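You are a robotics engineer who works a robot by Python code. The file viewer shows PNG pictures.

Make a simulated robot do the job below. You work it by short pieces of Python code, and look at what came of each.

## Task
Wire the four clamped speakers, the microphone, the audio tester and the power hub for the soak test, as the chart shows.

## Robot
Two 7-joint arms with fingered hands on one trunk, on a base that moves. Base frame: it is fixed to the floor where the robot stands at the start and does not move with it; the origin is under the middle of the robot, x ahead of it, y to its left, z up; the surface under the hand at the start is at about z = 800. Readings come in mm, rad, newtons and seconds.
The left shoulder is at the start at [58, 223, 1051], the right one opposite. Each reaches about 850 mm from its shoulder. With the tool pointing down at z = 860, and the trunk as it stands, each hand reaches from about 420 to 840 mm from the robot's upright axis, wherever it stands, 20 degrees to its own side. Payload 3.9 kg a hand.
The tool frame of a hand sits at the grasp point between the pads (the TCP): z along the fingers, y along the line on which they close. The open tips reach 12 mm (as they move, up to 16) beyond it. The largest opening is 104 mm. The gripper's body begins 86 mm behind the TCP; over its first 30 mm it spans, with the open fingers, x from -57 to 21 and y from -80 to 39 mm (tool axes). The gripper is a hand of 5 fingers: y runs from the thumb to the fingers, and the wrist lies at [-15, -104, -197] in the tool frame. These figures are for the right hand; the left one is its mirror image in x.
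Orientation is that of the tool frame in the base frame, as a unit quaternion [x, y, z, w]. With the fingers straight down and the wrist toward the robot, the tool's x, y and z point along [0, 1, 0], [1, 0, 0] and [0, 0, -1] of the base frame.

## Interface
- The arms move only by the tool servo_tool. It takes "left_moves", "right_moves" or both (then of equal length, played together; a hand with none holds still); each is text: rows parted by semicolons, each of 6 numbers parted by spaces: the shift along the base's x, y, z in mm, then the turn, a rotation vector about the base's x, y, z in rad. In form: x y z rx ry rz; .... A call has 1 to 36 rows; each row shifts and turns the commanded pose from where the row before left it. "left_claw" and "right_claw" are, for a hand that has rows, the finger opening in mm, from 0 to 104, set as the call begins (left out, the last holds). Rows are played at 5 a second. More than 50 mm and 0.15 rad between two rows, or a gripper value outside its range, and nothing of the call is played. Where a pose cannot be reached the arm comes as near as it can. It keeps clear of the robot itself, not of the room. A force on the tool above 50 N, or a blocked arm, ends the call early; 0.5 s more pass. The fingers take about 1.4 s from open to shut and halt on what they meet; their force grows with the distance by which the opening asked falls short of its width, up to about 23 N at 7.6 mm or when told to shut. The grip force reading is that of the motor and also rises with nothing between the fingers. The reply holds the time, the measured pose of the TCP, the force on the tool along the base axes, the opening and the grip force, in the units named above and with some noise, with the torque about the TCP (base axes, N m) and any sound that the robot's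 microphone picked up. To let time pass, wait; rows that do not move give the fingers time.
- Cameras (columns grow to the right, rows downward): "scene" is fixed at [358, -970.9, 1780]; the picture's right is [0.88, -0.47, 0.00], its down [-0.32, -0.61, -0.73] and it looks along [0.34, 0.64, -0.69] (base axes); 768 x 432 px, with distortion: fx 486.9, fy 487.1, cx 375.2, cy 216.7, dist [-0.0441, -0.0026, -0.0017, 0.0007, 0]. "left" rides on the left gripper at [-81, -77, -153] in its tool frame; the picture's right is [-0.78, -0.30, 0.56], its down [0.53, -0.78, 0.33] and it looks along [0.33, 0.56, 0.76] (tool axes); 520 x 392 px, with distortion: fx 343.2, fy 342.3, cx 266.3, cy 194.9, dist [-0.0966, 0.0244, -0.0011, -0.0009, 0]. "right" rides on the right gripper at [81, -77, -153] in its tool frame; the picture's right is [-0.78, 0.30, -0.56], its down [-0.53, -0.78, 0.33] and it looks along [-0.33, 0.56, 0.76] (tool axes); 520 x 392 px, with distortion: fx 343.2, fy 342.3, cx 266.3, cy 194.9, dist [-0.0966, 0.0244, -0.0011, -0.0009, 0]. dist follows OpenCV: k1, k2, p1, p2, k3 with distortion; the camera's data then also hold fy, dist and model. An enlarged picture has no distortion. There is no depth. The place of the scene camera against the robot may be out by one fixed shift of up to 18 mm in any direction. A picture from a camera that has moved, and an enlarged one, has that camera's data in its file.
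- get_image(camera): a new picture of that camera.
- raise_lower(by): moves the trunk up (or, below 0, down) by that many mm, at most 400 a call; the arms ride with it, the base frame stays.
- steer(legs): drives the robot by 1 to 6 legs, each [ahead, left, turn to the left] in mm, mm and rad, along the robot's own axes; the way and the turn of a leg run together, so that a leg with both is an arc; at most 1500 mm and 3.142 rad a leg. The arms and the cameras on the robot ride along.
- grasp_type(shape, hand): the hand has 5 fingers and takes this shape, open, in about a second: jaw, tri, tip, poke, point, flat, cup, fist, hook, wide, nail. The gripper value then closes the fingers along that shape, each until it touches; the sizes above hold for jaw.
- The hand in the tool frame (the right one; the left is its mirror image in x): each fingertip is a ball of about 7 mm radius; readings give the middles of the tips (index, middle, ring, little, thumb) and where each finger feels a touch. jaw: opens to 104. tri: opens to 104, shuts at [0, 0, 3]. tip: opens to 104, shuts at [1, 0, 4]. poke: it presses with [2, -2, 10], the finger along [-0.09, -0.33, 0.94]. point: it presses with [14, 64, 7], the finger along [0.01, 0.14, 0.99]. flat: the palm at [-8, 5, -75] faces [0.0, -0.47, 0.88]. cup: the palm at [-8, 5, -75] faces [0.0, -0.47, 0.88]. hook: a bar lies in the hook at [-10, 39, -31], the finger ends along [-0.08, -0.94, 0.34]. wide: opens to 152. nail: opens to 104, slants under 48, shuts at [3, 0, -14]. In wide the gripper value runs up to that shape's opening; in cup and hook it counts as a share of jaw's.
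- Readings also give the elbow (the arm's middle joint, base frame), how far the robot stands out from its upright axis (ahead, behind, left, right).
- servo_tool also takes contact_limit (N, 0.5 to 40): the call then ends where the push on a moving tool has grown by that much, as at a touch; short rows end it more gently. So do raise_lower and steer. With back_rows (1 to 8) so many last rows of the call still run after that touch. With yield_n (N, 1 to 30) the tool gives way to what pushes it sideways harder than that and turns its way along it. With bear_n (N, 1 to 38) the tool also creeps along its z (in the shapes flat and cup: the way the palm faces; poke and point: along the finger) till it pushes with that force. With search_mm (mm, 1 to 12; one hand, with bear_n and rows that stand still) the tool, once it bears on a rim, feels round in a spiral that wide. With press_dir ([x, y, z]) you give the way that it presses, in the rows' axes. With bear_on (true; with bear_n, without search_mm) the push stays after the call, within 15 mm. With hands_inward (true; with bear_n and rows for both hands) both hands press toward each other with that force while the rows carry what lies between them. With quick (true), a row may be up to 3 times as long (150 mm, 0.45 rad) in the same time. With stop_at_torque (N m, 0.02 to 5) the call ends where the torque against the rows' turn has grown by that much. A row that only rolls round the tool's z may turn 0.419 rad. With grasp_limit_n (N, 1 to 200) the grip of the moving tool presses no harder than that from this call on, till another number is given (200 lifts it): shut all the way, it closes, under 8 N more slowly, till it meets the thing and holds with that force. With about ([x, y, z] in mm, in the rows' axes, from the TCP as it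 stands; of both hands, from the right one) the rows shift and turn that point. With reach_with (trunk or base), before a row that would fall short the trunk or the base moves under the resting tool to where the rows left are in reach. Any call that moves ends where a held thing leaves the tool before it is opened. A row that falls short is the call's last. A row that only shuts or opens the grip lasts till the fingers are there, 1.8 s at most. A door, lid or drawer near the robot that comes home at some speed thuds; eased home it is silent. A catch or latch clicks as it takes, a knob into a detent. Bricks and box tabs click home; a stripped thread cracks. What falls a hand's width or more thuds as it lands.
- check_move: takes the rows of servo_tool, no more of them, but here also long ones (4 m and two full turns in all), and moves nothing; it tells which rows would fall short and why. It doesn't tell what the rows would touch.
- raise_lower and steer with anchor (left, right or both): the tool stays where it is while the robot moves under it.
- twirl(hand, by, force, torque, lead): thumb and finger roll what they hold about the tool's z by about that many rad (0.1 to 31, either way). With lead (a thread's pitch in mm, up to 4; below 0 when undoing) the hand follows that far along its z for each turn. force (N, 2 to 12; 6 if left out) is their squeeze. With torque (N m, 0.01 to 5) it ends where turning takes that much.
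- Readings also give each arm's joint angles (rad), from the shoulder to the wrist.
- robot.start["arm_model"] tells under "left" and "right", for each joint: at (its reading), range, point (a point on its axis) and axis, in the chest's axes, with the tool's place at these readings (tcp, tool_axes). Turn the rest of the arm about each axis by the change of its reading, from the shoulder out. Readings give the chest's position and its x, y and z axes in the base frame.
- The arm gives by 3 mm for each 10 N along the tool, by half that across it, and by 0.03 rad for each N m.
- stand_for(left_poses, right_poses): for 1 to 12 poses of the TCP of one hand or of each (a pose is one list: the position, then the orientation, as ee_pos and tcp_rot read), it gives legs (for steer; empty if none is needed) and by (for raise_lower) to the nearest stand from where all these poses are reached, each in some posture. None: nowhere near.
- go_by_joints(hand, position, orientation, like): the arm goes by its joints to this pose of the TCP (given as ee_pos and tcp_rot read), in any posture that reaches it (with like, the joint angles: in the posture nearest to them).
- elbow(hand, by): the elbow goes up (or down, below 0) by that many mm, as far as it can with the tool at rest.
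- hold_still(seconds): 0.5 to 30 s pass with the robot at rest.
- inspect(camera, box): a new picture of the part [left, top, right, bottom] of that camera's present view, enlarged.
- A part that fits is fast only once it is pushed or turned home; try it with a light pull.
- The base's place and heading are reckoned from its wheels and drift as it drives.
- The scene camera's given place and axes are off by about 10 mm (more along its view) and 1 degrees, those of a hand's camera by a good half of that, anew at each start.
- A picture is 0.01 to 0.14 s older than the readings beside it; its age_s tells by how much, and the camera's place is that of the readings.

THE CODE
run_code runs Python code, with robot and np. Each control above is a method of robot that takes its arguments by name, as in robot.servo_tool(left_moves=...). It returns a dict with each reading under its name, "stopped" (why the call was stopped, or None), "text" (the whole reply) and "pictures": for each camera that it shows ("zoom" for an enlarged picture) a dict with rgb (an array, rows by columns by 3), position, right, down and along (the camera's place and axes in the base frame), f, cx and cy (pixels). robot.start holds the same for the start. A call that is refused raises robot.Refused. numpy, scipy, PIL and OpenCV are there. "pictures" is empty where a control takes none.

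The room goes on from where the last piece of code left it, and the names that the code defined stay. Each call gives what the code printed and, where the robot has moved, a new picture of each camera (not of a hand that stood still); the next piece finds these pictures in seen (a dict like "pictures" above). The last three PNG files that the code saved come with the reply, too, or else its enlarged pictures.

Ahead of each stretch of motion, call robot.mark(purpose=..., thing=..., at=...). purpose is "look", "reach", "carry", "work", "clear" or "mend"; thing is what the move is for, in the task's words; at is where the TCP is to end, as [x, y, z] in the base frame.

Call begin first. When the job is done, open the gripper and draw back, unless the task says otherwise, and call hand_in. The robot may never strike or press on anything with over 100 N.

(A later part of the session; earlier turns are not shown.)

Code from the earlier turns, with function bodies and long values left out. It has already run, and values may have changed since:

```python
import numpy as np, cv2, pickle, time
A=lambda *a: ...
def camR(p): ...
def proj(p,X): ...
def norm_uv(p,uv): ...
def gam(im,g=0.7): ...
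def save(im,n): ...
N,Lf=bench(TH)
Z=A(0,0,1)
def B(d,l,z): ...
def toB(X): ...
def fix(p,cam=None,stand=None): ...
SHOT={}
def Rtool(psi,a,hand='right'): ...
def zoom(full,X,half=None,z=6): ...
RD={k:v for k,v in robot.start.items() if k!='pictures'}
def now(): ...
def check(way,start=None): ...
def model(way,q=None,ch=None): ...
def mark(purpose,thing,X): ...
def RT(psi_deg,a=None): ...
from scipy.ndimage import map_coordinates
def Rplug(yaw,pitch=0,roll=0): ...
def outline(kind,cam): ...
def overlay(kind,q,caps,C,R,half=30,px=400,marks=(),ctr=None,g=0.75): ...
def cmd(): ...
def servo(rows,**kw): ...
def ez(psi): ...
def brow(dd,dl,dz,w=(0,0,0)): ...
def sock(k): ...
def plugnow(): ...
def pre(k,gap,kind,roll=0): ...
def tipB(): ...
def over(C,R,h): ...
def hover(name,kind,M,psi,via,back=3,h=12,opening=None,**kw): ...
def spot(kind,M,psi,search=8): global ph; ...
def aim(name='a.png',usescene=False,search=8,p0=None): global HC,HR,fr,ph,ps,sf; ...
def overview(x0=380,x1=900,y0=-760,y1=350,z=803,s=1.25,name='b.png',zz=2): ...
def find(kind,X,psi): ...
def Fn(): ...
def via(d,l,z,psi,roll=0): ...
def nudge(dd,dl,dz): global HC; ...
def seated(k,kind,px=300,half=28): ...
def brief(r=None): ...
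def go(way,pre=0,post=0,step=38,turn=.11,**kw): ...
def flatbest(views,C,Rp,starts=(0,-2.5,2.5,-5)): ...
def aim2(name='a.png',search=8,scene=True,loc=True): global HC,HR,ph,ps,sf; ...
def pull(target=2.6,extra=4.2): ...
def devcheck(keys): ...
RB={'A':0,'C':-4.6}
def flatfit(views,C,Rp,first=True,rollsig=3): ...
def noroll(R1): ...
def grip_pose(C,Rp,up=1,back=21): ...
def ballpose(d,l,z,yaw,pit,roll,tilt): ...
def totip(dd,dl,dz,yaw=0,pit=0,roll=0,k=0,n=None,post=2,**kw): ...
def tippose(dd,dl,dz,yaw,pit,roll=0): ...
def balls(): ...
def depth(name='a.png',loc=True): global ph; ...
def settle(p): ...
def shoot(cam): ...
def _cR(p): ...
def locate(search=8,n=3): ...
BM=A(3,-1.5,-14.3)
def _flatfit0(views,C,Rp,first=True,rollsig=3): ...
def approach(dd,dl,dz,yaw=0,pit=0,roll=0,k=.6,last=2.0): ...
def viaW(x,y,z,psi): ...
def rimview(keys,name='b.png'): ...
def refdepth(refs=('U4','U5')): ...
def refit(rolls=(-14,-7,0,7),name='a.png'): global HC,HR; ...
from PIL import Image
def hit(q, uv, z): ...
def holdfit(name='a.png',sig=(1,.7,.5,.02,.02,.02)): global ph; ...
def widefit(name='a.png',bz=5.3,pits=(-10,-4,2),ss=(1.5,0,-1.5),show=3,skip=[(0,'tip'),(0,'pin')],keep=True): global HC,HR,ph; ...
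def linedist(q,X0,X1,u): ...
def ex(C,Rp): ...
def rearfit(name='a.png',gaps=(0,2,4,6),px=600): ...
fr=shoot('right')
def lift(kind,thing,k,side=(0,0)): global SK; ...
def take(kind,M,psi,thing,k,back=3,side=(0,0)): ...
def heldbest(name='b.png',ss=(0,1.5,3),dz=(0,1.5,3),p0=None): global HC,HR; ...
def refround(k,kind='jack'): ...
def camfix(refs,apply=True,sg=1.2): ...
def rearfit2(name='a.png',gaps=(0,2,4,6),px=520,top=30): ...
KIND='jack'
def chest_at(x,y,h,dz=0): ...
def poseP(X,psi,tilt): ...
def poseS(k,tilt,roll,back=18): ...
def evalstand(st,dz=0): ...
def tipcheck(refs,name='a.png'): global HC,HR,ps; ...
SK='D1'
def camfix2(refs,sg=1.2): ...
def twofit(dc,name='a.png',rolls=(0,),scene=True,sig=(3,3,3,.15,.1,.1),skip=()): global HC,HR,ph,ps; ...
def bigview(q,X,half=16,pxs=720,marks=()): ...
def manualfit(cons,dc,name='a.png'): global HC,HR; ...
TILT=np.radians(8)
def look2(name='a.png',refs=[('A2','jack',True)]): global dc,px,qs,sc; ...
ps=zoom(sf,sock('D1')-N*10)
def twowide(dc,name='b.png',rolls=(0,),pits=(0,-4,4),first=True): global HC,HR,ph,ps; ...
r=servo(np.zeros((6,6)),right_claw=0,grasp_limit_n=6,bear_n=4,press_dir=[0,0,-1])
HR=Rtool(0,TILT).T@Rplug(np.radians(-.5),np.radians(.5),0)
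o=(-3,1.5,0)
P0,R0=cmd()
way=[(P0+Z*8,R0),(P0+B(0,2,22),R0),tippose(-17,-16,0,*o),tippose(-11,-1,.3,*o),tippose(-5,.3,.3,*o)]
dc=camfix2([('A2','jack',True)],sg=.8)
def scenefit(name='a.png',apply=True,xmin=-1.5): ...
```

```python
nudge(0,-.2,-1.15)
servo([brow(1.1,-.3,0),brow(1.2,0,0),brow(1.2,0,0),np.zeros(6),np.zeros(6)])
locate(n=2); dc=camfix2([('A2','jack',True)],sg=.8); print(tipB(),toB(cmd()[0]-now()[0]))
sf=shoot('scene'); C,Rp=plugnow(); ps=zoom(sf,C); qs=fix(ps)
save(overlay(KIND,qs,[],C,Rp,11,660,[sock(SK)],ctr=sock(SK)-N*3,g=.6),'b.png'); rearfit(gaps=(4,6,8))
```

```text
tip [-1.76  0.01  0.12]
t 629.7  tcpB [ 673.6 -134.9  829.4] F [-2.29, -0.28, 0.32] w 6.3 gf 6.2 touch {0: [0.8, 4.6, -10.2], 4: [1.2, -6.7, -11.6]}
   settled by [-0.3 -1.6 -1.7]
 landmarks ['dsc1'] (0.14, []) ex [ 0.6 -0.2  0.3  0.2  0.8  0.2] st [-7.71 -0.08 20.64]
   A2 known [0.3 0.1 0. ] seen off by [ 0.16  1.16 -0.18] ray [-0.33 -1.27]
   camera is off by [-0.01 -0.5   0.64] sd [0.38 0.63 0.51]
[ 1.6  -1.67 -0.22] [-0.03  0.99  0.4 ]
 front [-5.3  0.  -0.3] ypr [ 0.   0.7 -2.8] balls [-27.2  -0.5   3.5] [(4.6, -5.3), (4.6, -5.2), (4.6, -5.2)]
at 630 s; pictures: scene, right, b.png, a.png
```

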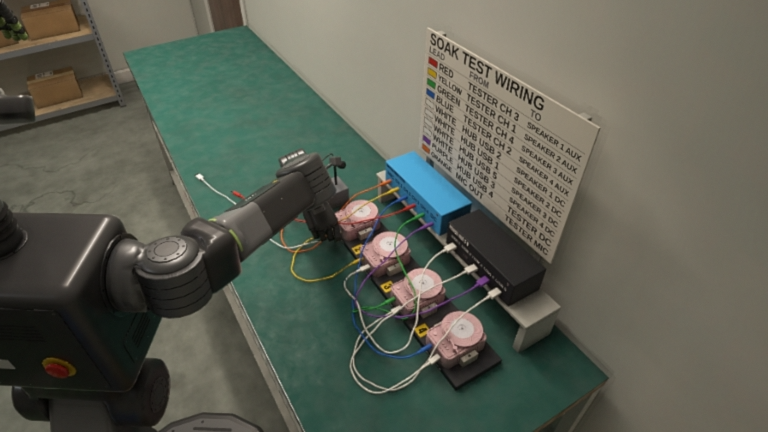

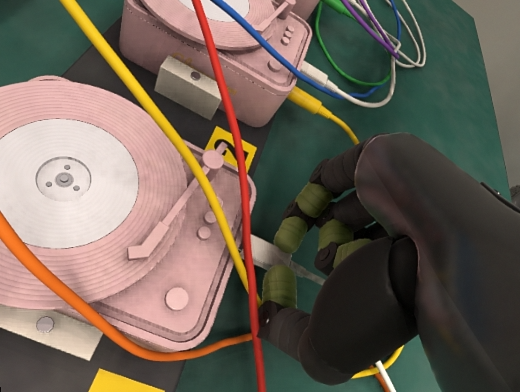

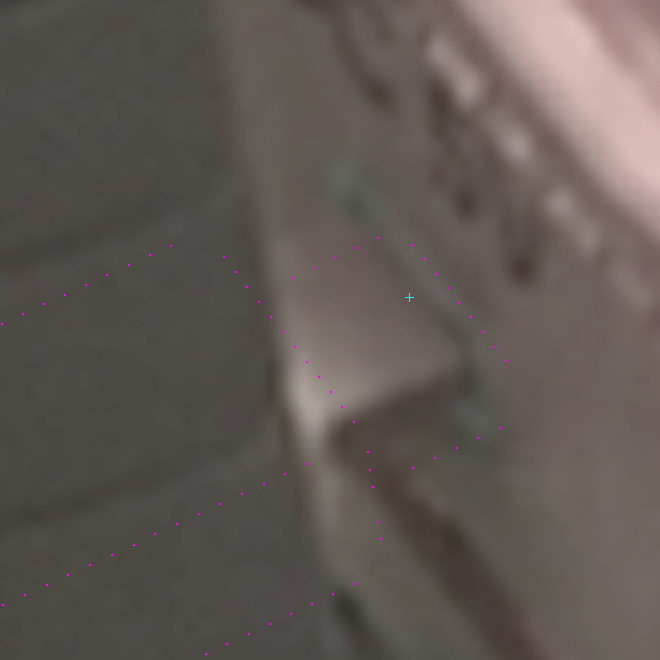

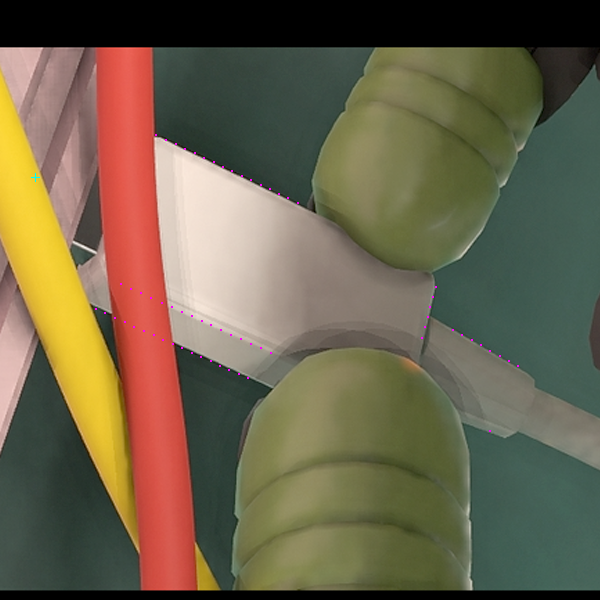

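```python
r=servo([brow(1,0,0),brow(3,0,0),brow(4,0,0),brow(4,0,0),brow(3.5,0,0),np.zeros(6)],right_claw=0,grasp_limit_n=200)
locate(n=2); rearfit()
```

```text
t 631.3  tcpB [ 685.5 -136.7  829.7] F [-9.1, -2.5, 0.7] w 5.0 gf 22.5 touch {0: [0.1, 6.2, -8.1], 4: [-2.9, -5.8, -9.2]}
    off the command by [-2.65 -0.26  0.79] [-3.    6.93  3.28]
   settled by [ 0.  -0.3  1.1]
 landmarks ['dsc1', 'dsc2', 'l2'] (0.41, []) ex [-0.2  0.2  0.3 -1.4 -0.6 -0.2] st [-7.71 -0.05 20.59]
 front [-2.4  0.1 -0.1] ypr [ 3.9 -0.9  1.2] balls [-14.3   0.4   5.3] [(4.8, -2.4), (4.8, -2.3), (4.7, -2.3), (4.6, -2.2)]
at 631 s; pictures: scene, right, a.png
```

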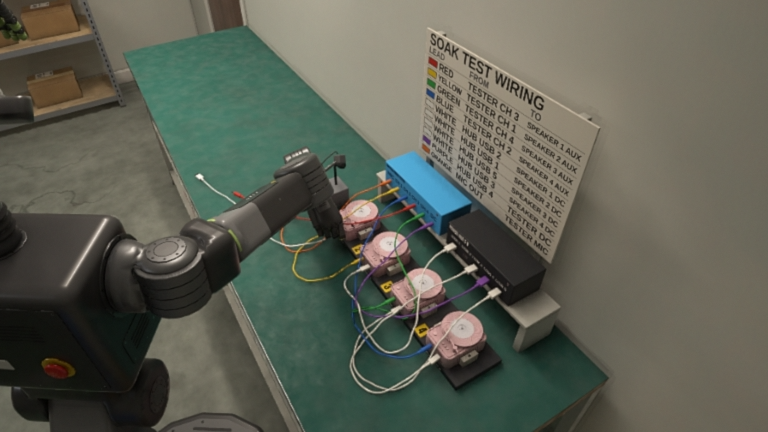

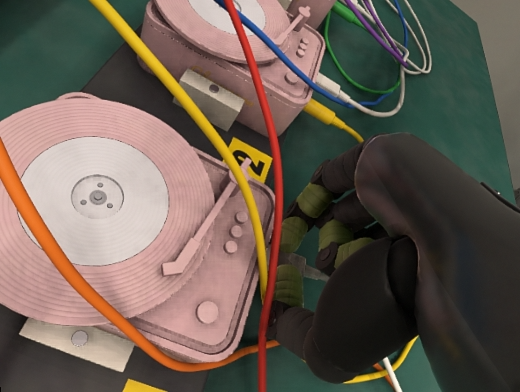

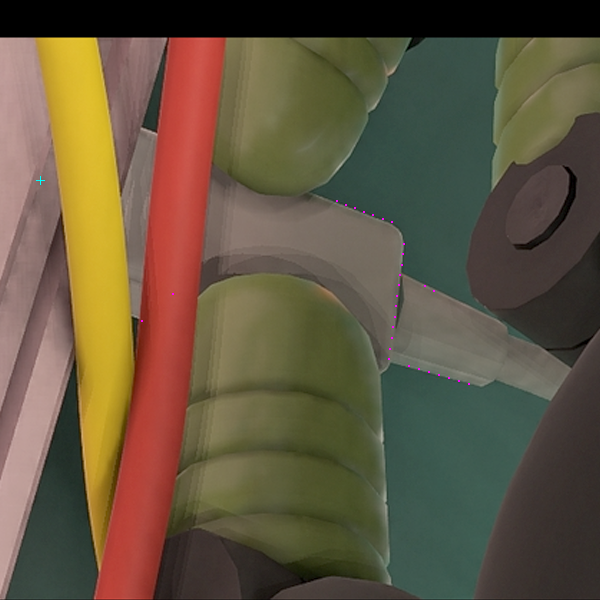

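```python
r=servo([brow(-1.2,0,0),brow(-1.2,0,0),np.zeros(6)],right_claw=0,grasp_limit_n=7)
locate(n=2); rearfit()
```

```text
t 632.5  tcpB [ 685.1 -136.3  829.3] F [-7.2, -0.8, 1.2] w 5.4 gf 7.4 touch {0: [0.7, 4.8, -8.8], 4: [-1.1, -6.1, -10.5]}
   settled by [ 0.5 -1.2  1. ]
 landmarks ['dsc1', 'dsc2'] (0.59, []) ex [ 0.1  1.1 -0.   0.4 -0.7 -2.3] st [-7.76 -0.17 20.78]
 front [-2.   0.1 -0.1] ypr [ 2.1 -0.7  0.4] balls [-14.8   0.4   4.8] [(5.1, -2.0), (5.1, -2.0), (5.0, -2.0), (5.0, -1.9)]
at 633 s; pictures: scene, a.png
```

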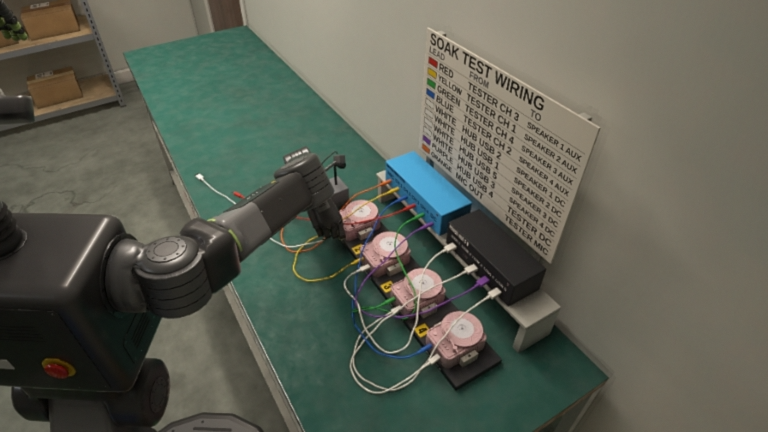

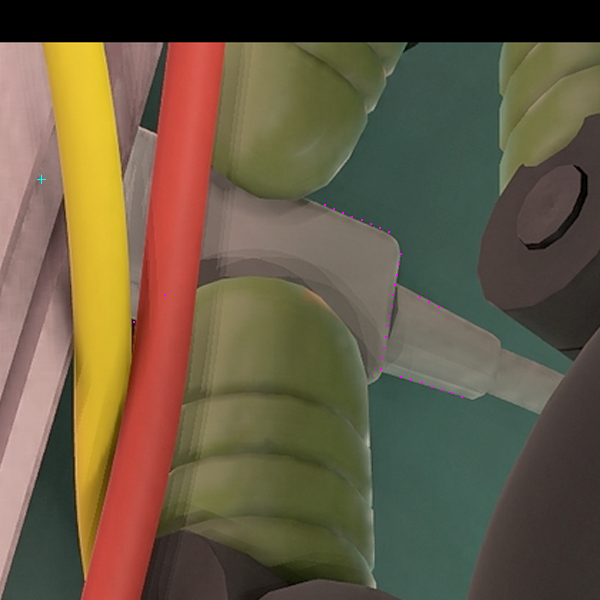

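```python
r=servo([brow(1.5,0,0),brow(1.8,0,0),np.zeros(6)],right_claw=0,grasp_limit_n=16)
locate(n=2); rearfit()
```

```text
t 633.4  tcpB [ 687.  -136.1  830.6] F [-8.7, -0.9, 1.0] w 5.3 gf 15.7 touch {0: [0.0, 4.7, -8.6], 4: [-2.4, -5.9, -10.5]}
    off the command by [-2.05  0.31  1.69] [-0.85  6.92  1.44]
   settled by [-1.2 -1.4 -1.8]
 landmarks ['dsc1', 'dsc2'] (0.33, []) ex [-0.1  0.4 -0.5  1.  -0.4 -0.9] st [-7.77 -0.23 20.87]
 front [-1.3  0.4 -0.1] ypr [ 2.3 -0.9  1.6] balls [-14.   -0.1   3.9] [(5.5, -1.3), (5.5, -1.2), (5.4, -1.3), (4.7, -1.7)]
at 633 s; pictures: scene, a.png
```

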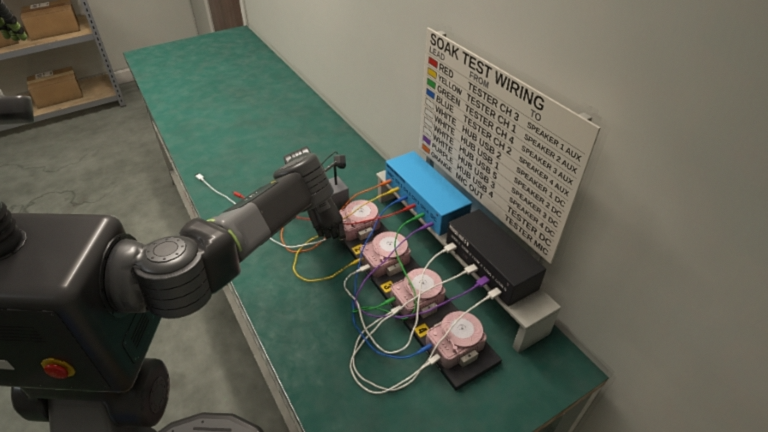

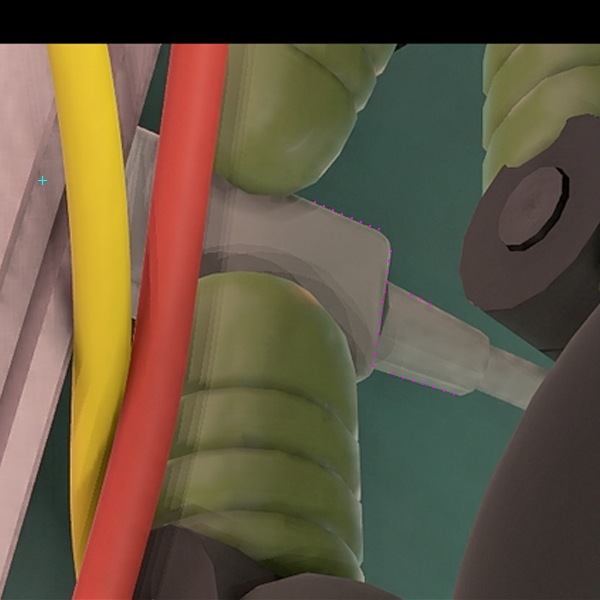

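```python
r=servo([brow(1.5,0,0),brow(1.5,0,0),np.zeros(6)],right_claw=0,grasp_limit_n=16)
locate(n=2); rearfit()
```

```text
t 634.0  tcpB [ 689.2 -135.9  830.3] F [-10.0, -2.9, 0.5] w 5.3 gf 15.8 touch {0: [0.4, 5.4, -8.4], 4: [-2.2, -6.1, -9.9]}
    heard: snap
    off the command by [-2.85  0.52  1.39] [-0.85  6.92  1.44]
   settled by [-0.8 -1.   0.1]
 landmarks ['dsc1', 'dsc2'] (0.27, []) ex [-0.   0.4  0.3 -0.2 -0.5 -1.2] st [-7.79 -0.27 20.93]
 front [ 0.7  0.4 -0.1] ypr [ 2.3 -1.4  1.2] balls [-11.6   0.3   4.8] [(5.5, 0.7), (5.5, 0.6), (5.5, 0.6), (3.4, -7.8)]
at 634 s; pictures: scene, a.png
```

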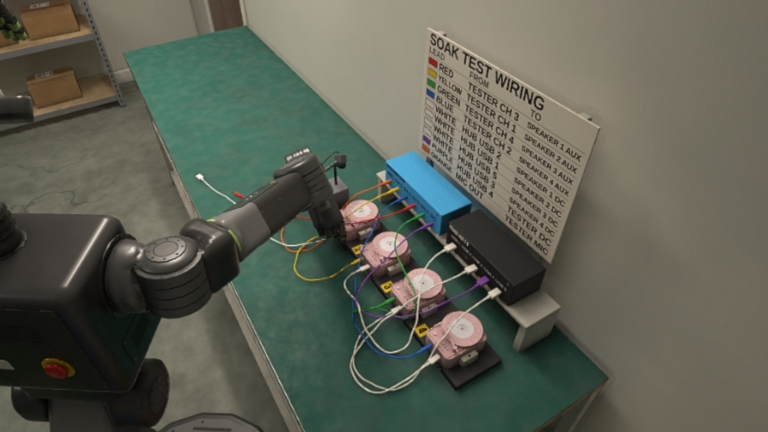

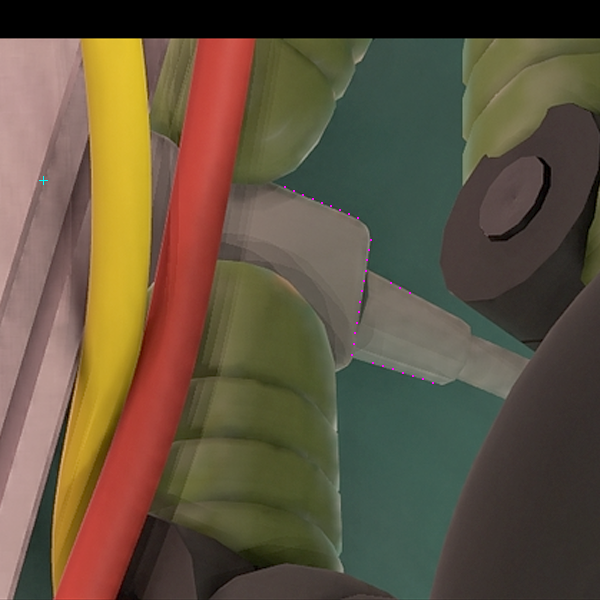

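```python
mark('work','last white lead USB-C plug in S1 DC (light pull)',now()[0]-N*3)
pull(target=2.3,extra=3.6); locate(n=2); rearfit()
assert Fn()<-1
P0,R0=cmd(); mark('clear','last white lead USB-C plug',P0+B(-30,0,35))
servo([brow(1.2,0,.5),brow(0,0,1),brow(-3,0,7),brow(-11,-2,11),brow(-16,-3,14)],right_claw=20)
overview(330,900,-420,650,s=1.15)
```

```text
t 635.7  tcpB [ 685.8 -136.4  828.5] F [-0.43, -0.69, 1.57] w 4.7 gf 15.7 touch {0: [7.7, 5.1, -7.6], 4: [3.9, -7.1, -10.3]}
t 636.6  tcpB [ 685.6 -136.5  828.5] F [1.48, -0.98, 0.47] w 4.6 gf 16.2 touch {0: [8.4, 5.3, -8.4], 4: [4.6, -6.6, -10.8]}
    off the command by [ 2.52  0.3  -0.91] [-0.88  2.93  1.45]
   pull 1.5 N
   settled by [-1.2  0.3  0.1]
 landmarks ['dsc1', 'dsc2'] (0.38, []) ex [ 0.2 -0.8  0.6  0.9 -0.3 -0.9] st [-7.79 -0.29 20.95]
 front [ 1.6  0.5 -0.2] ypr [ 2.6 -0.1  0.6] balls [-15.5  -0.4   3.4] [(5.6, 1.6), (4.7, 1.2), (3.0, -6.2), (2.6, -3.2)]
t 638.2  tcpB [ 656.  -140.3  862.6] F [-0.5, 0.6, -0.4] w 20.6 gf 0.0 touch None
at 638 s; pictures: scene, right, a.png, b.png
```

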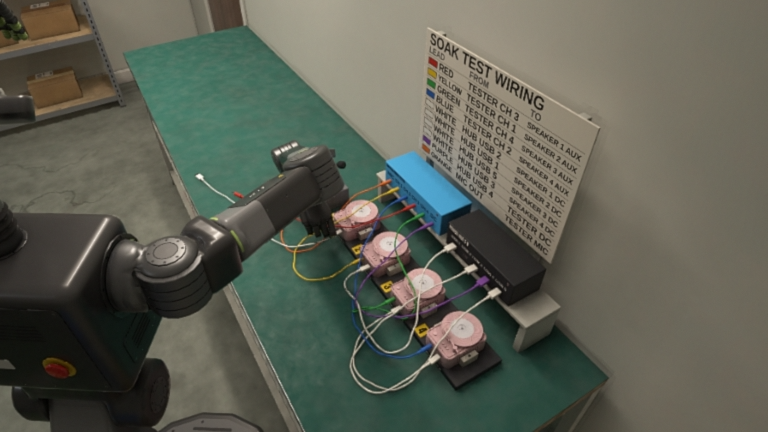

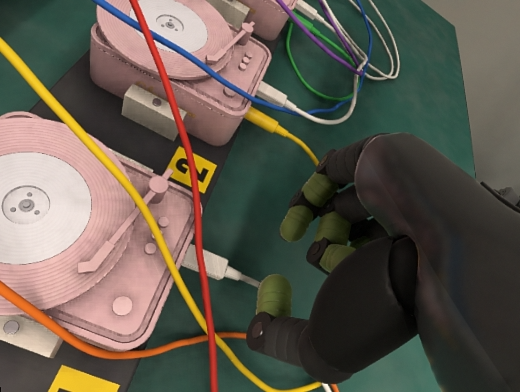

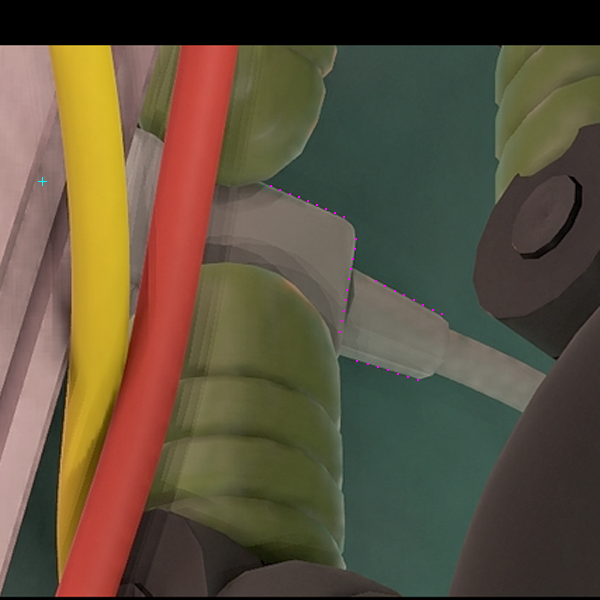

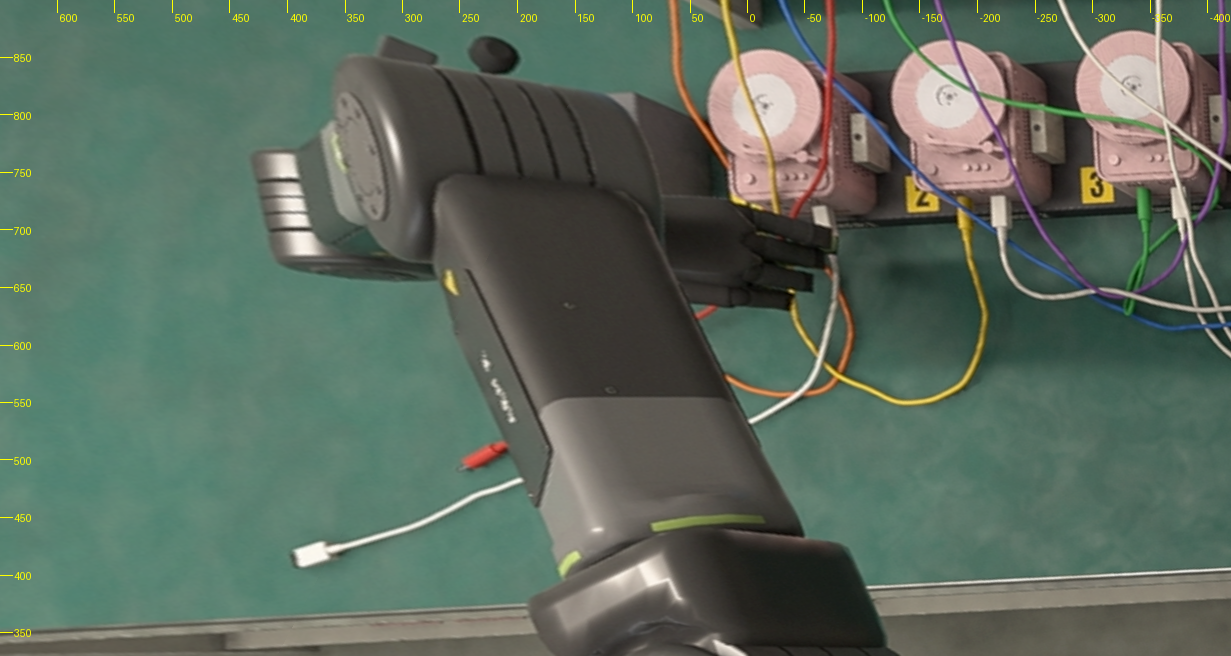

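```python
Ml,pl_,im=find('jack',(503,229),117); Ma,pa,im2=find('A',(418,378),101); save(np.hstack([im,im2,seated('D1','C',360)]),'a.png')
TILT=np.radians(20); P0,R0=cmd()
for a in (pl_,pl_-5,pl_-10):
    R=RT(a); w=[(over(B(585,-105,0),RT(15,np.radians(12)),105),RT(15,np.radians(12))),(over(A(530,60,0),RT(62),100),RT(62)),(over(Ml-ez(a)*6,R,45),R),(over(Ml-ez(a)*6,R,-2),R)]
    print(a,check(w,cmd()).split('\nright fingertips')[0]); model(w)
```

```text
lying jack mid [503.67 226.27 805.04] B [514.46 200.52 805.04] ypr [118.06  -1.13   0.02] {'sd': array([0.17, 0.46, 0.3 , 1.15, 0.81, 0.71]), 'n': array([114]), 'med': 0.49}
lying A mid [418.3  371.97 804.29] B [436.57 350.35 804.29] ypr [105.84  -2.26  -2.21] {'sd': array([0.13, 0.48, 0.3 , 0.79, 0.67, 0.49]), 'n': array([182]), 'med': 0.48}
D1 gap 0.7 [3.72 4.08 0.04] [0.7, 0.7, 7.8]
118.05810099232605 every row is in reach
   [587. -76. 899.] [ 1.63  0.55 -2.05  1.3  -1.45  1.79 -0.07] err 0.0 margin 0.22 elbow [ 580. -267. 1218.]
   [532.  62. 894.] [ 1.6   0.33 -2.05  1.44 -2.05  1.58 -0.25] err 0.0 margin 0.43 elbow [ 536. -209. 1210.]
   [506. 223. 839.] [ 1.36  0.18 -1.88  0.88 -2.29  0.81 -1.29] err 0.0 margin 0.57 elbow [ 494. -184. 1138.]
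   [506. 223. 792.] [ 1.27  0.11 -1.9   0.71 -2.31  0.71 -1.3 ] err 0.0 margin 0.51 elbow [ 470. -178. 1108.]
113.05810099232605 every row is in reach
   [587. -76. 899.] [ 1.63  0.55 -2.05  1.3  -1.45  1.79 -0.07] err 0.0 margin 0.22 elbow [ 580. -267. 1218.]
   [532.  62. 894.] [ 1.6   0.33 -2.05  1.44 -2.05  1.58 -0.25] err 0.0 margin 0.43 elbow [ 536. -209. 1210.]
   [505. 223. 839.] [ 1.37  0.15 -1.9   0.86 -2.29  0.87 -1.2 ] err 0.0 margin 0.55 elbow [ 486. -178. 1139.]
   [505. 223. 792.] [ 1.27  0.08 -1.92  0.69 -2.31  0.77 -1.21] err 0.0 margin 0.48 elbow [ 462. -172. 1108.]
108.05810099232605 every row is in reach
   [587. -76. 899.] [ 1.63  0.55 -2.05  1.3  -1.45  1.79 -0.07] err 0.0 margin 0.22 elbow [ 580. -267. 1218.]
   [532.  62. 894.] [ 1.6   0.33 -2.05  1.44 -2.05  1.58 -0.25] err 0.0 margin 0.43 elbow [ 536. -209. 1210.]
   [505. 223. 839.] [ 1.37  0.12 -1.92  0.83 -2.28  0.92 -1.12] err 0.0 margin 0.52 elbow [ 477. -171. 1139.]
   [505. 223. 792.] [ 1.27  0.04 -1.93  0.65 -2.3   0.83 -1.14] err 0.0 margin 0.44 elbow [ 452. -166. 1108.]
at 638 s; pictures: scene, a.png
```

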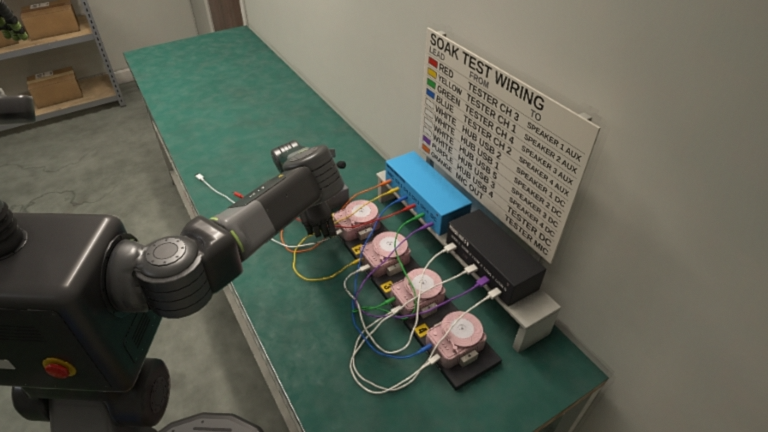

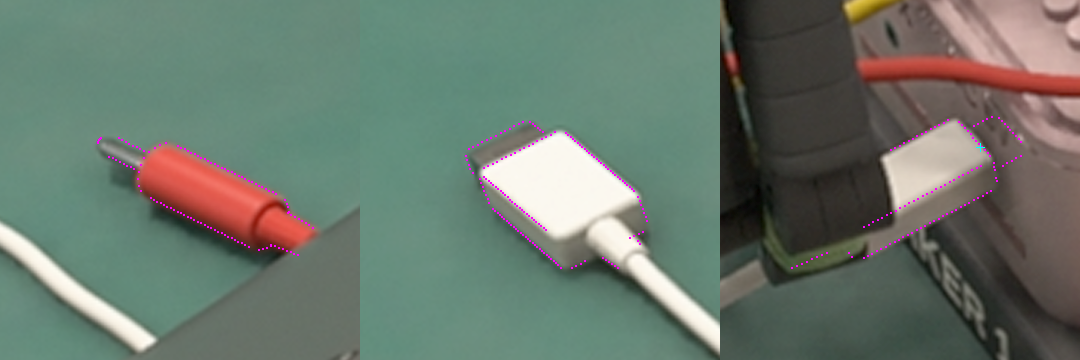

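```python
w=[(over(B(590,-110,0),RT(15,np.radians(12)),105),RT(15,np.radians(12))),(over(A(535,60,0),RT(62),100),RT(62))]
hover('red lead far plug','jack',Ml,pl_,w,back=7,h=16,opening=20)
Ml,pl_=spot('jack',Ml,pl_)
sf=shoot('scene'); sS1=zoom(sf,B(675,-110,840),z=6); save(cv2.resize(gam(sS1['rgb'],.7),(1152,648)),'b.png'); seated('D1','C');
```

```text
t 643.4  tcpB [520.8 197.5 808.3] F [0.5, 0.2, 0.9] w 20.6 gf 0.2 touch None
    off the command by [ 3.97  0.91 -1.48] [-6.89 -0.65  2.5 ]
   settled by [-0.8 -0.7 -1.5]
 NO landmarks
lying jack mid [503.24 226.83 804.8 ] B [514.06 201.11 804.8 ] ypr [119.06  -0.91  -0.03] {'sd': array([0.13, 0.08, 0.29, 1.15, 0.84, 0.4 ]), 'n': array([95]), 'med': 0.39}
D1 gap 0.6 [4.58 3.31 0.52] [0.6, 0.6, 7.8]
at 643 s; pictures: scene, right, a.png, b.png
```

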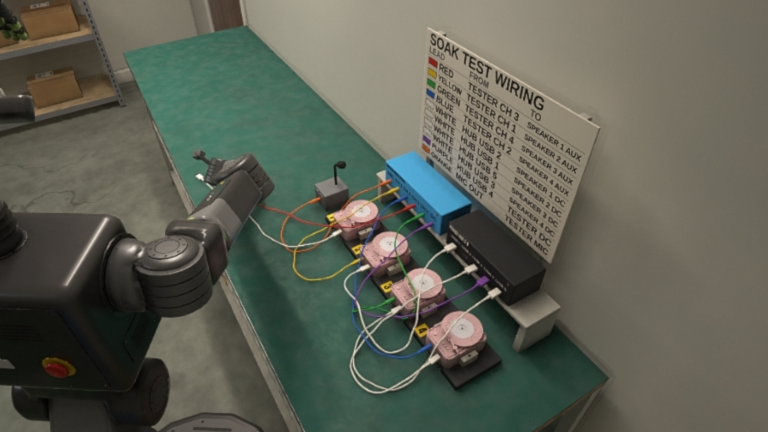

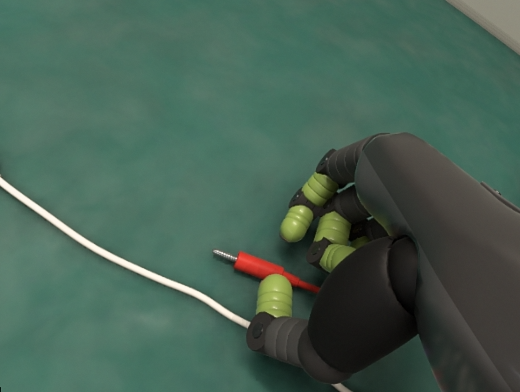

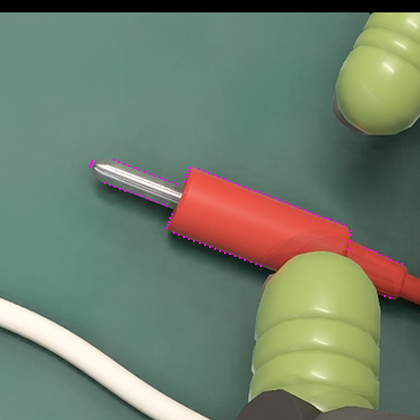

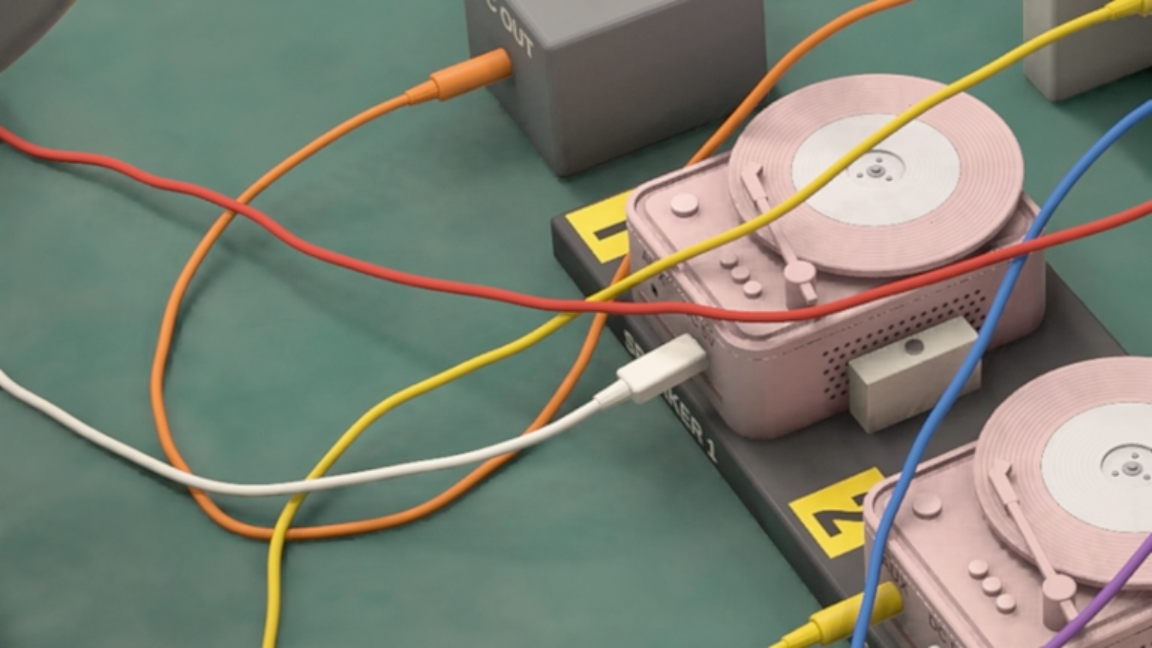

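```python
take('jack',Ml,117.5,'red lead plug to S1 AUX','A1',back=7,side=(3,-10)); heldbest(ss=(-1.5,0,1.5),dz=(-1.5,0,1.5,3))
ks=[k for k in SHOT if SHOT[k]['cam']=='right']; print(ks[-4:], [toB(SHOT[k]['position']).round(0) for k in ks[-4:]])
```

```text
t 644.8  tcpB [517.6 197.3 794.4] F [-0.45, -0.24, 0.72] w 20.6 gf 0.0 touch {4: [-2.7, -21.0, -6.6]}
    pinch off target [-0.36  1.14 -0.77]
t 647.0  tcpB [518.  197.9 794.1] F [-0.12, 0.58, 2.84] w 4.5 gf 5.0 touch {0: [2.0, 3.4, -12.1], 4: [1.9, -6.7, -13.3]}
    [3.9, 7.3, -12.9] [3.1, -12.3, -15.2]
t 648.5  tcpB [519.7 187.3 822.3] F [-0.3, 0.4, -0.3] w 3.2 gf 5.6 touch {0: [3.1, 1.0, -12.2], 4: [3.1, -7.2, -11.5]}
    off the command by [-1.37 -0.35 -2.1 ] [ 0.63 -2.71 -0.49]
in hand [18.88 -2.01 -2.95] mid [ 6.74 -1.33 -7.55] ypr vs nominal [ 2.99 -0.74 -0.08] {'sd': array([0.31, 0.1 , 0.69, 0.57, 0.96, 0.45]), 'n': array([97]), 'med': 0.54}
   4.83 front [18.8 -2.6 -3.8] mid [ 6.6 -1.9 -8.4] [ 3.1 -0.6 -0.1] [96] 0.47
   4.83 front [18.8 -2.6 -3.8] mid [ 6.6 -1.9 -8.4] [ 3.1 -0.6 -0.1] [96] 0.48
   4.83 front [18.8 -2.6 -3.8] mid [ 6.6 -1.9 -8.4] [ 3.1 -0.6 -0.1] [96] 0.48
   4.81 front [18.6 -2.4 -3.5] mid [ 6.5 -1.7 -8. ] [ 3.  -0.7 -0.1] [97] 0.49
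['r417', 'r418', 'r419', 'r424'] [array([753., -79., 992.]), array([756., -78., 993.]), array([751., -78., 992.]), array([452., 177., 978.])]
at 649 s; pictures: scene, right, b.png
```

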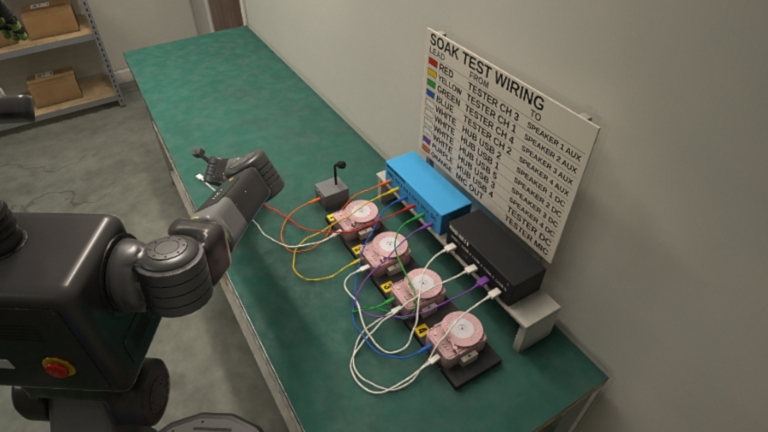

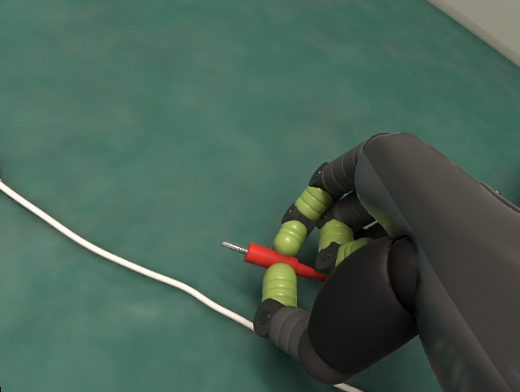

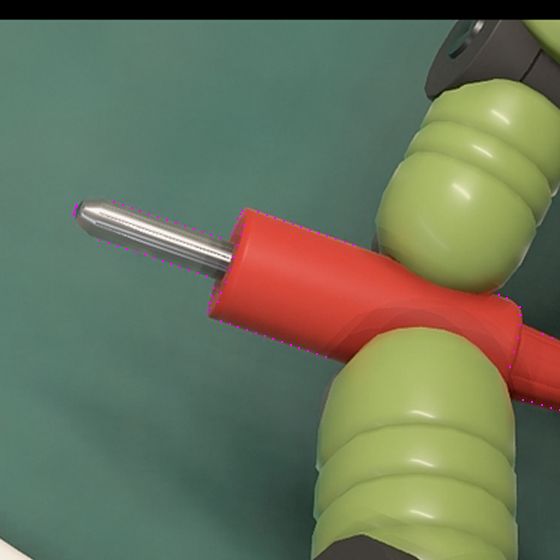

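```python
S=SHOT['r419']; qh=dict(fr); qh.update({k:S[k] for k in ('position','right','down','along')}); qh['shot']='r419'; qh['stand']=S['stand']; qh=dict(fix(qh)); qh['position']=qh['position']+B(656-684.6,-140.3+137,862.6-829.2)
qsS=fix(sS1); s_=1152/sS1['rgb'].shape[1]
def tri(hp,poly):
    poly=A(poly)/s_; out=[]
    for u in hp:
        best=None
        for z in np.arange(801,890,.5):
            X=hit(qh,u,z); v=proj(qsS,X); a,b=poly[:-1],poly[1:]; t=np.clip(((v-a)*(b-a)).sum(1)/((b-a)**2).sum(1),0,1); e=np.linalg.norm(a+(b-a)*t[:,None]-v,axis=1).min()
            if best is None or e<best[0]: best=(e,X)
        out.append((toB(best[1]-sock('A1')).round(0).tolist(),round(best[0],1)))
    return out
print(tri([(145,210),(160,240),(175,272),(195,310),(215,342),(245,368),(275,385)],[(780,210),(730,236),(670,262),(610,292),(560,322),(510,348),(460,370),(410,393),(375,412),(340,445),(305,490),(282,530)]))
print(tri([(100,352),(150,351),(200,338),(245,335)],[(690,165),(628,258),(605,305),(590,345),(565,390),(535,430),(490,465),(440,503),(380,523),(300,534)]))
print(tri([(185,170),(198,230),(205,290),(212,345),(214,388)],[(1000,255),(900,290),(810,314),(740,316),(670,308),(580,308),(480,293),(390,276),(300,245),(240,205)]))
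Image.fromarray(np.zeros((8,8,3),np.uint8)).save('r.png')
```

```text
[([-181.0, 293.0, -39.0], np.float64(448.3)), ([-181.0, 293.0, -39.0], np.float64(448.3)), ([-181.0, 293.0, -39.0], np.float64(448.3)), ([-181.0, 293.0, -39.0], np.float64(448.3)), ([-181.0, 293.0, -39.0], np.float64(448.3)), ([-181.0, 293.0, -39.0], np.float64(448.3)), ([-181.0, 293.0, -39.0], np.float64(448.3))]
[([-181.0, 293.0, -39.0], np.float64(466.0)), ([-181.0, 293.0, -39.0], np.float64(466.0)), ([-181.0, 293.0, -39.0], np.float64(466.0)), ([-181.0, 293.0, -39.0], np.float64(466.0))]
[([-181.0, 293.0, -39.0], np.float64(314.3)), ([-181.0, 293.0, -39.0], np.float64(314.3)), ([-181.0, 293.0, -39.0], np.float64(314.3)), ([-181.0, 293.0, -39.0], np.float64(314.3)), ([-181.0, 293.0, -39.0], np.float64(314.3))]
at 649 s; pictures: r.png
```

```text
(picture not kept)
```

```python
def hit(q,uv,z):
    n=A(norm_uv(q,A(uv,))).ravel(); v=camR(q).T@A(n[0],n[1],1); return q['position']+v*(z-q['position'][2])/v[2]
print('Y',tri([(145,210),(160,240),(175,272),(195,310),(215,342),(245,368),(275,385)],[(780,210),(730,236),(670,262),(610,292),(560,322),(510,348),(460,370),(410,393),(375,412),(340,445),(305,490),(282,530)]))
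print('O',tri([(100,352),(150,351),(200,338),(245,335)],[(690,165),(628,258),(605,305),(590,345),(565,390),(535,430),(490,465),(440,503),(380,523),(300,534)]))
print('R',tri([(185,170),(198,230),(205,290),(212,345),(214,388)],[(1000,255),(900,290),(810,314),(740,316),(670,308),(580,308),(480,293),(390,276),(300,245),(240,205)]))
Image.fromarray(np.zeros((8,8,3),np.uint8)).save('r.png')
```

```text
Y [([27.0, -26.0, 39.0], np.float64(0.4)), ([15.0, -20.0, 30.0], np.float64(0.3)), ([2.0, -12.0, 21.0], np.float64(0.1)), ([-16.0, -2.0, 8.0], np.float64(0.4)), ([-36.0, 7.0, -6.0], np.float64(0.2)), ([-60.0, 14.0, -15.0], np.float64(0.2)), ([-84.0, 17.0, -21.0], np.float64(0.1))]
O [([17.0, 31.0, -0.0], np.float64(0.1)), ([-6.0, 22.0, -19.0], np.float64(0.2)), ([-33.0, 4.0, -33.0], np.float64(0.1)), ([-62.0, -8.0, -36.0], np.float64(0.1))]
R [([19.0, -60.0, 30.0], np.float64(0.2)), ([-0.0, -36.0, 21.0], np.float64(0.0)), ([-17.0, -12.0, 11.0], np.float64(0.4)), ([-32.0, 11.0, 2.0], np.float64(0.4)), ([-42.0, 29.0, -5.0], np.float64(0.0))]
at 649 s; pictures: r.png
```

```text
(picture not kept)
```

```python
HR=Rtool(0,TILT).T@Rplug(np.radians(1),np.radians(1)); HC=A(6.6,-1.6,-8.0)+13*HR[:,0]
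way=[via(515,120,875,95,0),via(510,0,895,52,-3),via(555,-68,882,14,-7),via(618,-80,858,0,-10)]
t=check(way+[tippose(-27,18,1,0,0,-10),tippose(-5,0,0,0,0,-10),tippose(24,0,0,0,0,-10)],cmd()).split('\nright fingertips')[0]; print(t); assert t.startswith('every')
mark('carry','red lead plug to S1 AUX',way[-1][0])
go(way,step=30,turn=.11,post=1)
aim(usescene=True)
sS1=zoom(sf,B(640,-110,840),z=4.5); save(cv2.resize(gam(sS1['rgb'],.7),(1152,648)),'b.png')
```

```text
every row is in reach
t 653.6  tcpB [599.  -84.  845.6] F [-0.9, 0.1, 0.0] w 3.4 gf 6.2 touch {0: [3.1, 1.9, -11.9], 4: [1.8, -7.1, -11.4]}
    off the command by [-2.17 -1.71 -3.1 ] [-6.88  2.06 -4.49]
   settled by [ 0.2  1.6 -0.2]
 landmarks ['dsc1', 'oA1', 'oA3', 's1A'] (0.41, ['oA3']) ex [ 0.6 -0.9  0.3 -0.8 -0.2 -0. ] st [-7.88 -0.4  21.11]
 hand only: tip [-70.92  24.64  15.32] ypr [ -2.27  -0.88 -10.18] {'sd': array([0.1 , 0.4 , 0.59, 0.57, 1.1 , 0.51]), 'n': array([96]), 'med': 0.37}
 both:      tip [-70.93  24.72  15.46] ypr [ -3.05  -1.97 -10.2 ] {'sd': array([0.08, 0.08, 0.11, 0.57, 0.93, 0.43]), 'n': array([89, 48]), 'med': 0.28}
 in hand [19.23 -2.67 -4.09] [ 1.35 -0.84 -0.02] cmd-meas [2.36 0.87 2.78]
at 654 s; pictures: scene, right, a.png, b.png
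```

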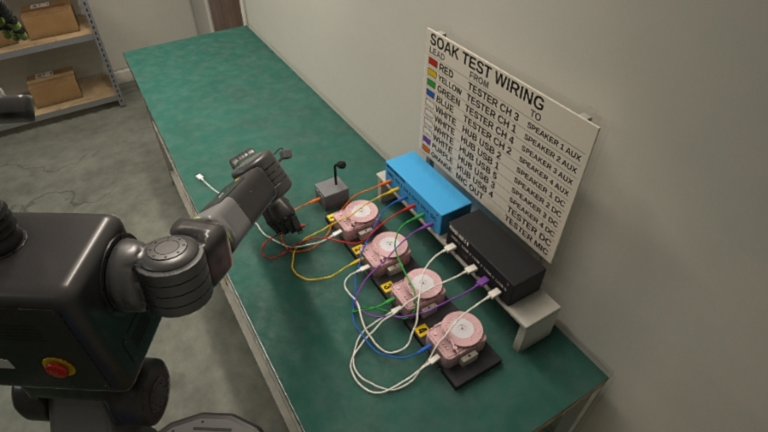

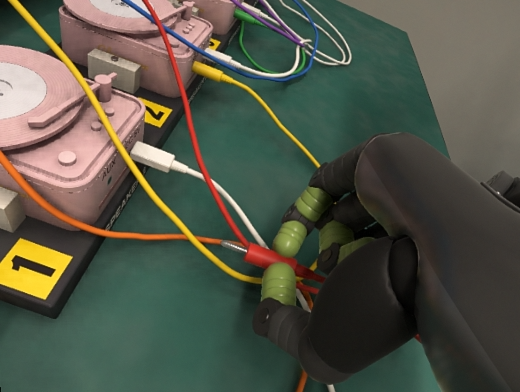

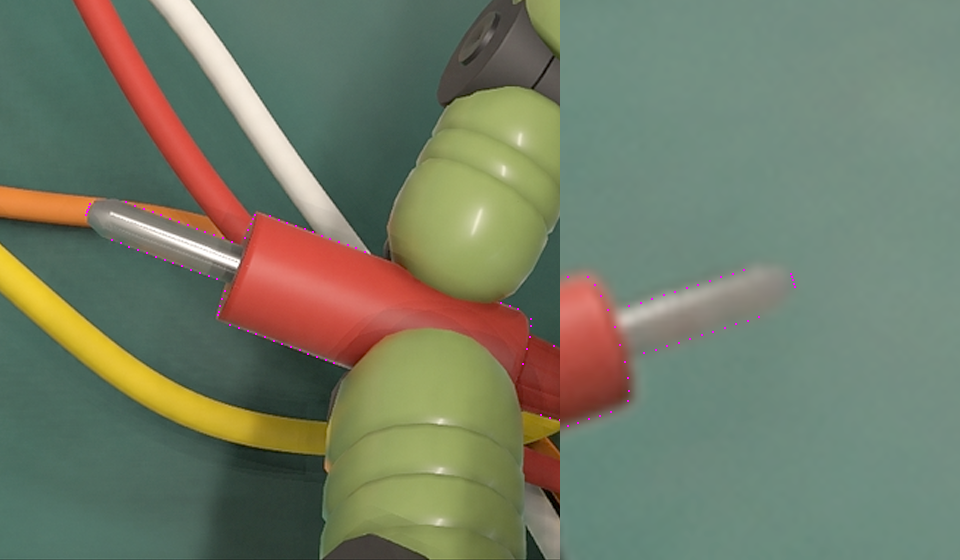

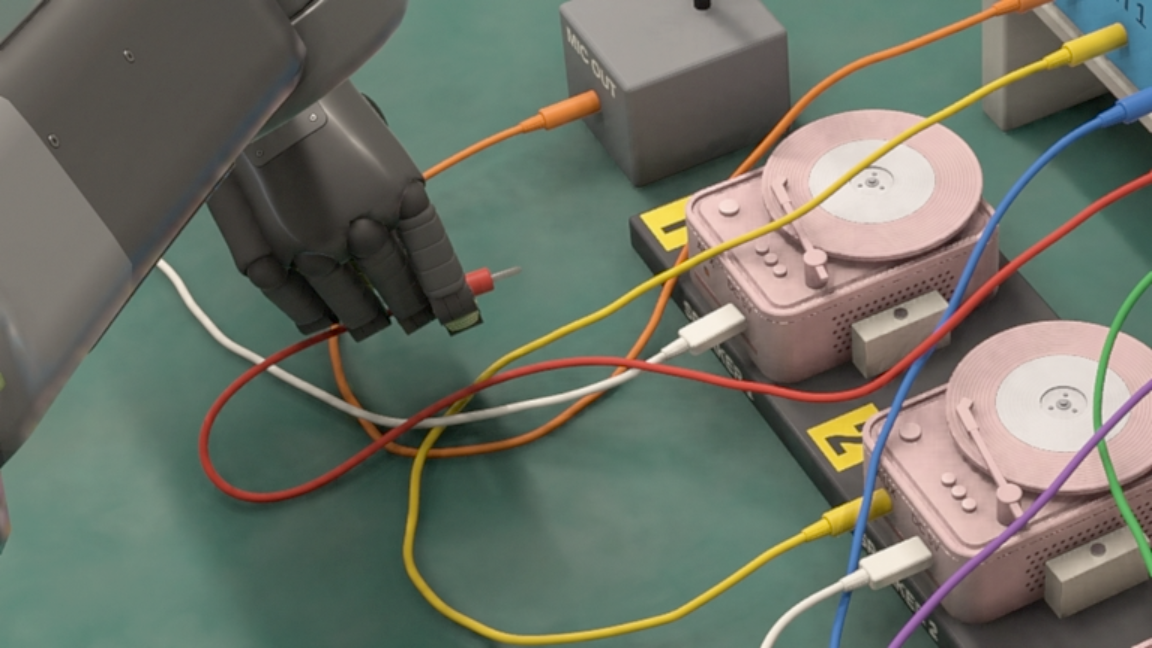

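```python
o=(0,0,-9)
way=[tippose(-32,22,2,*o),tippose(-15,14,.5,*o),tippose(-10,2,.5,*o),tippose(-5,0,.5,*o)]
mark('work','red lead plug into S1 AUX',pre(SK,-14,'jack',-9)[0])
go(way,step=14,turn=.06,post=2)
aim(usescene=True)
```

```text
t 655.2  tcpB [ 663.1 -109.1  828.8] F [0.01, -0.01, 0.03] w 3.4 gf 5.9 touch {0: [3.0, 2.4, -12.0], 4: [2.4, -7.0, -11.5]}
   settled by [ 0.4 -0.4 -1.2]
 landmarks ['dsc1', 'dsc2', 'l1'] (0.42, []) ex [ 0.4  0.3 -0.3  0.5 -0.6 -1.1] st [-7.9  -0.46 21.18]
 hand only: tip [-6.9  -0.12 -2.25] ypr [-0.03 -0.15 -9.09] {'sd': array([0.08, 0.42, 0.64, 0.57, 0.94, 0.44]), 'n': array([98]), 'med': 0.26}
 both:      tip [-7.12 -0.58 -2.95] ypr [-2.94 -4.64 -9.21] {'sd': array([0.08, 0.1 , 0.14, 0.57, 0.83, 0.38]), 'n': array([86, 38]), 'med': 0.34}
 in hand [19.11 -2.63 -4.06] [-0.74 -5.39 -0.12] cmd-meas [ 2.03 -0.19  2.04]
at 655 s; pictures: scene, right, a.png
```

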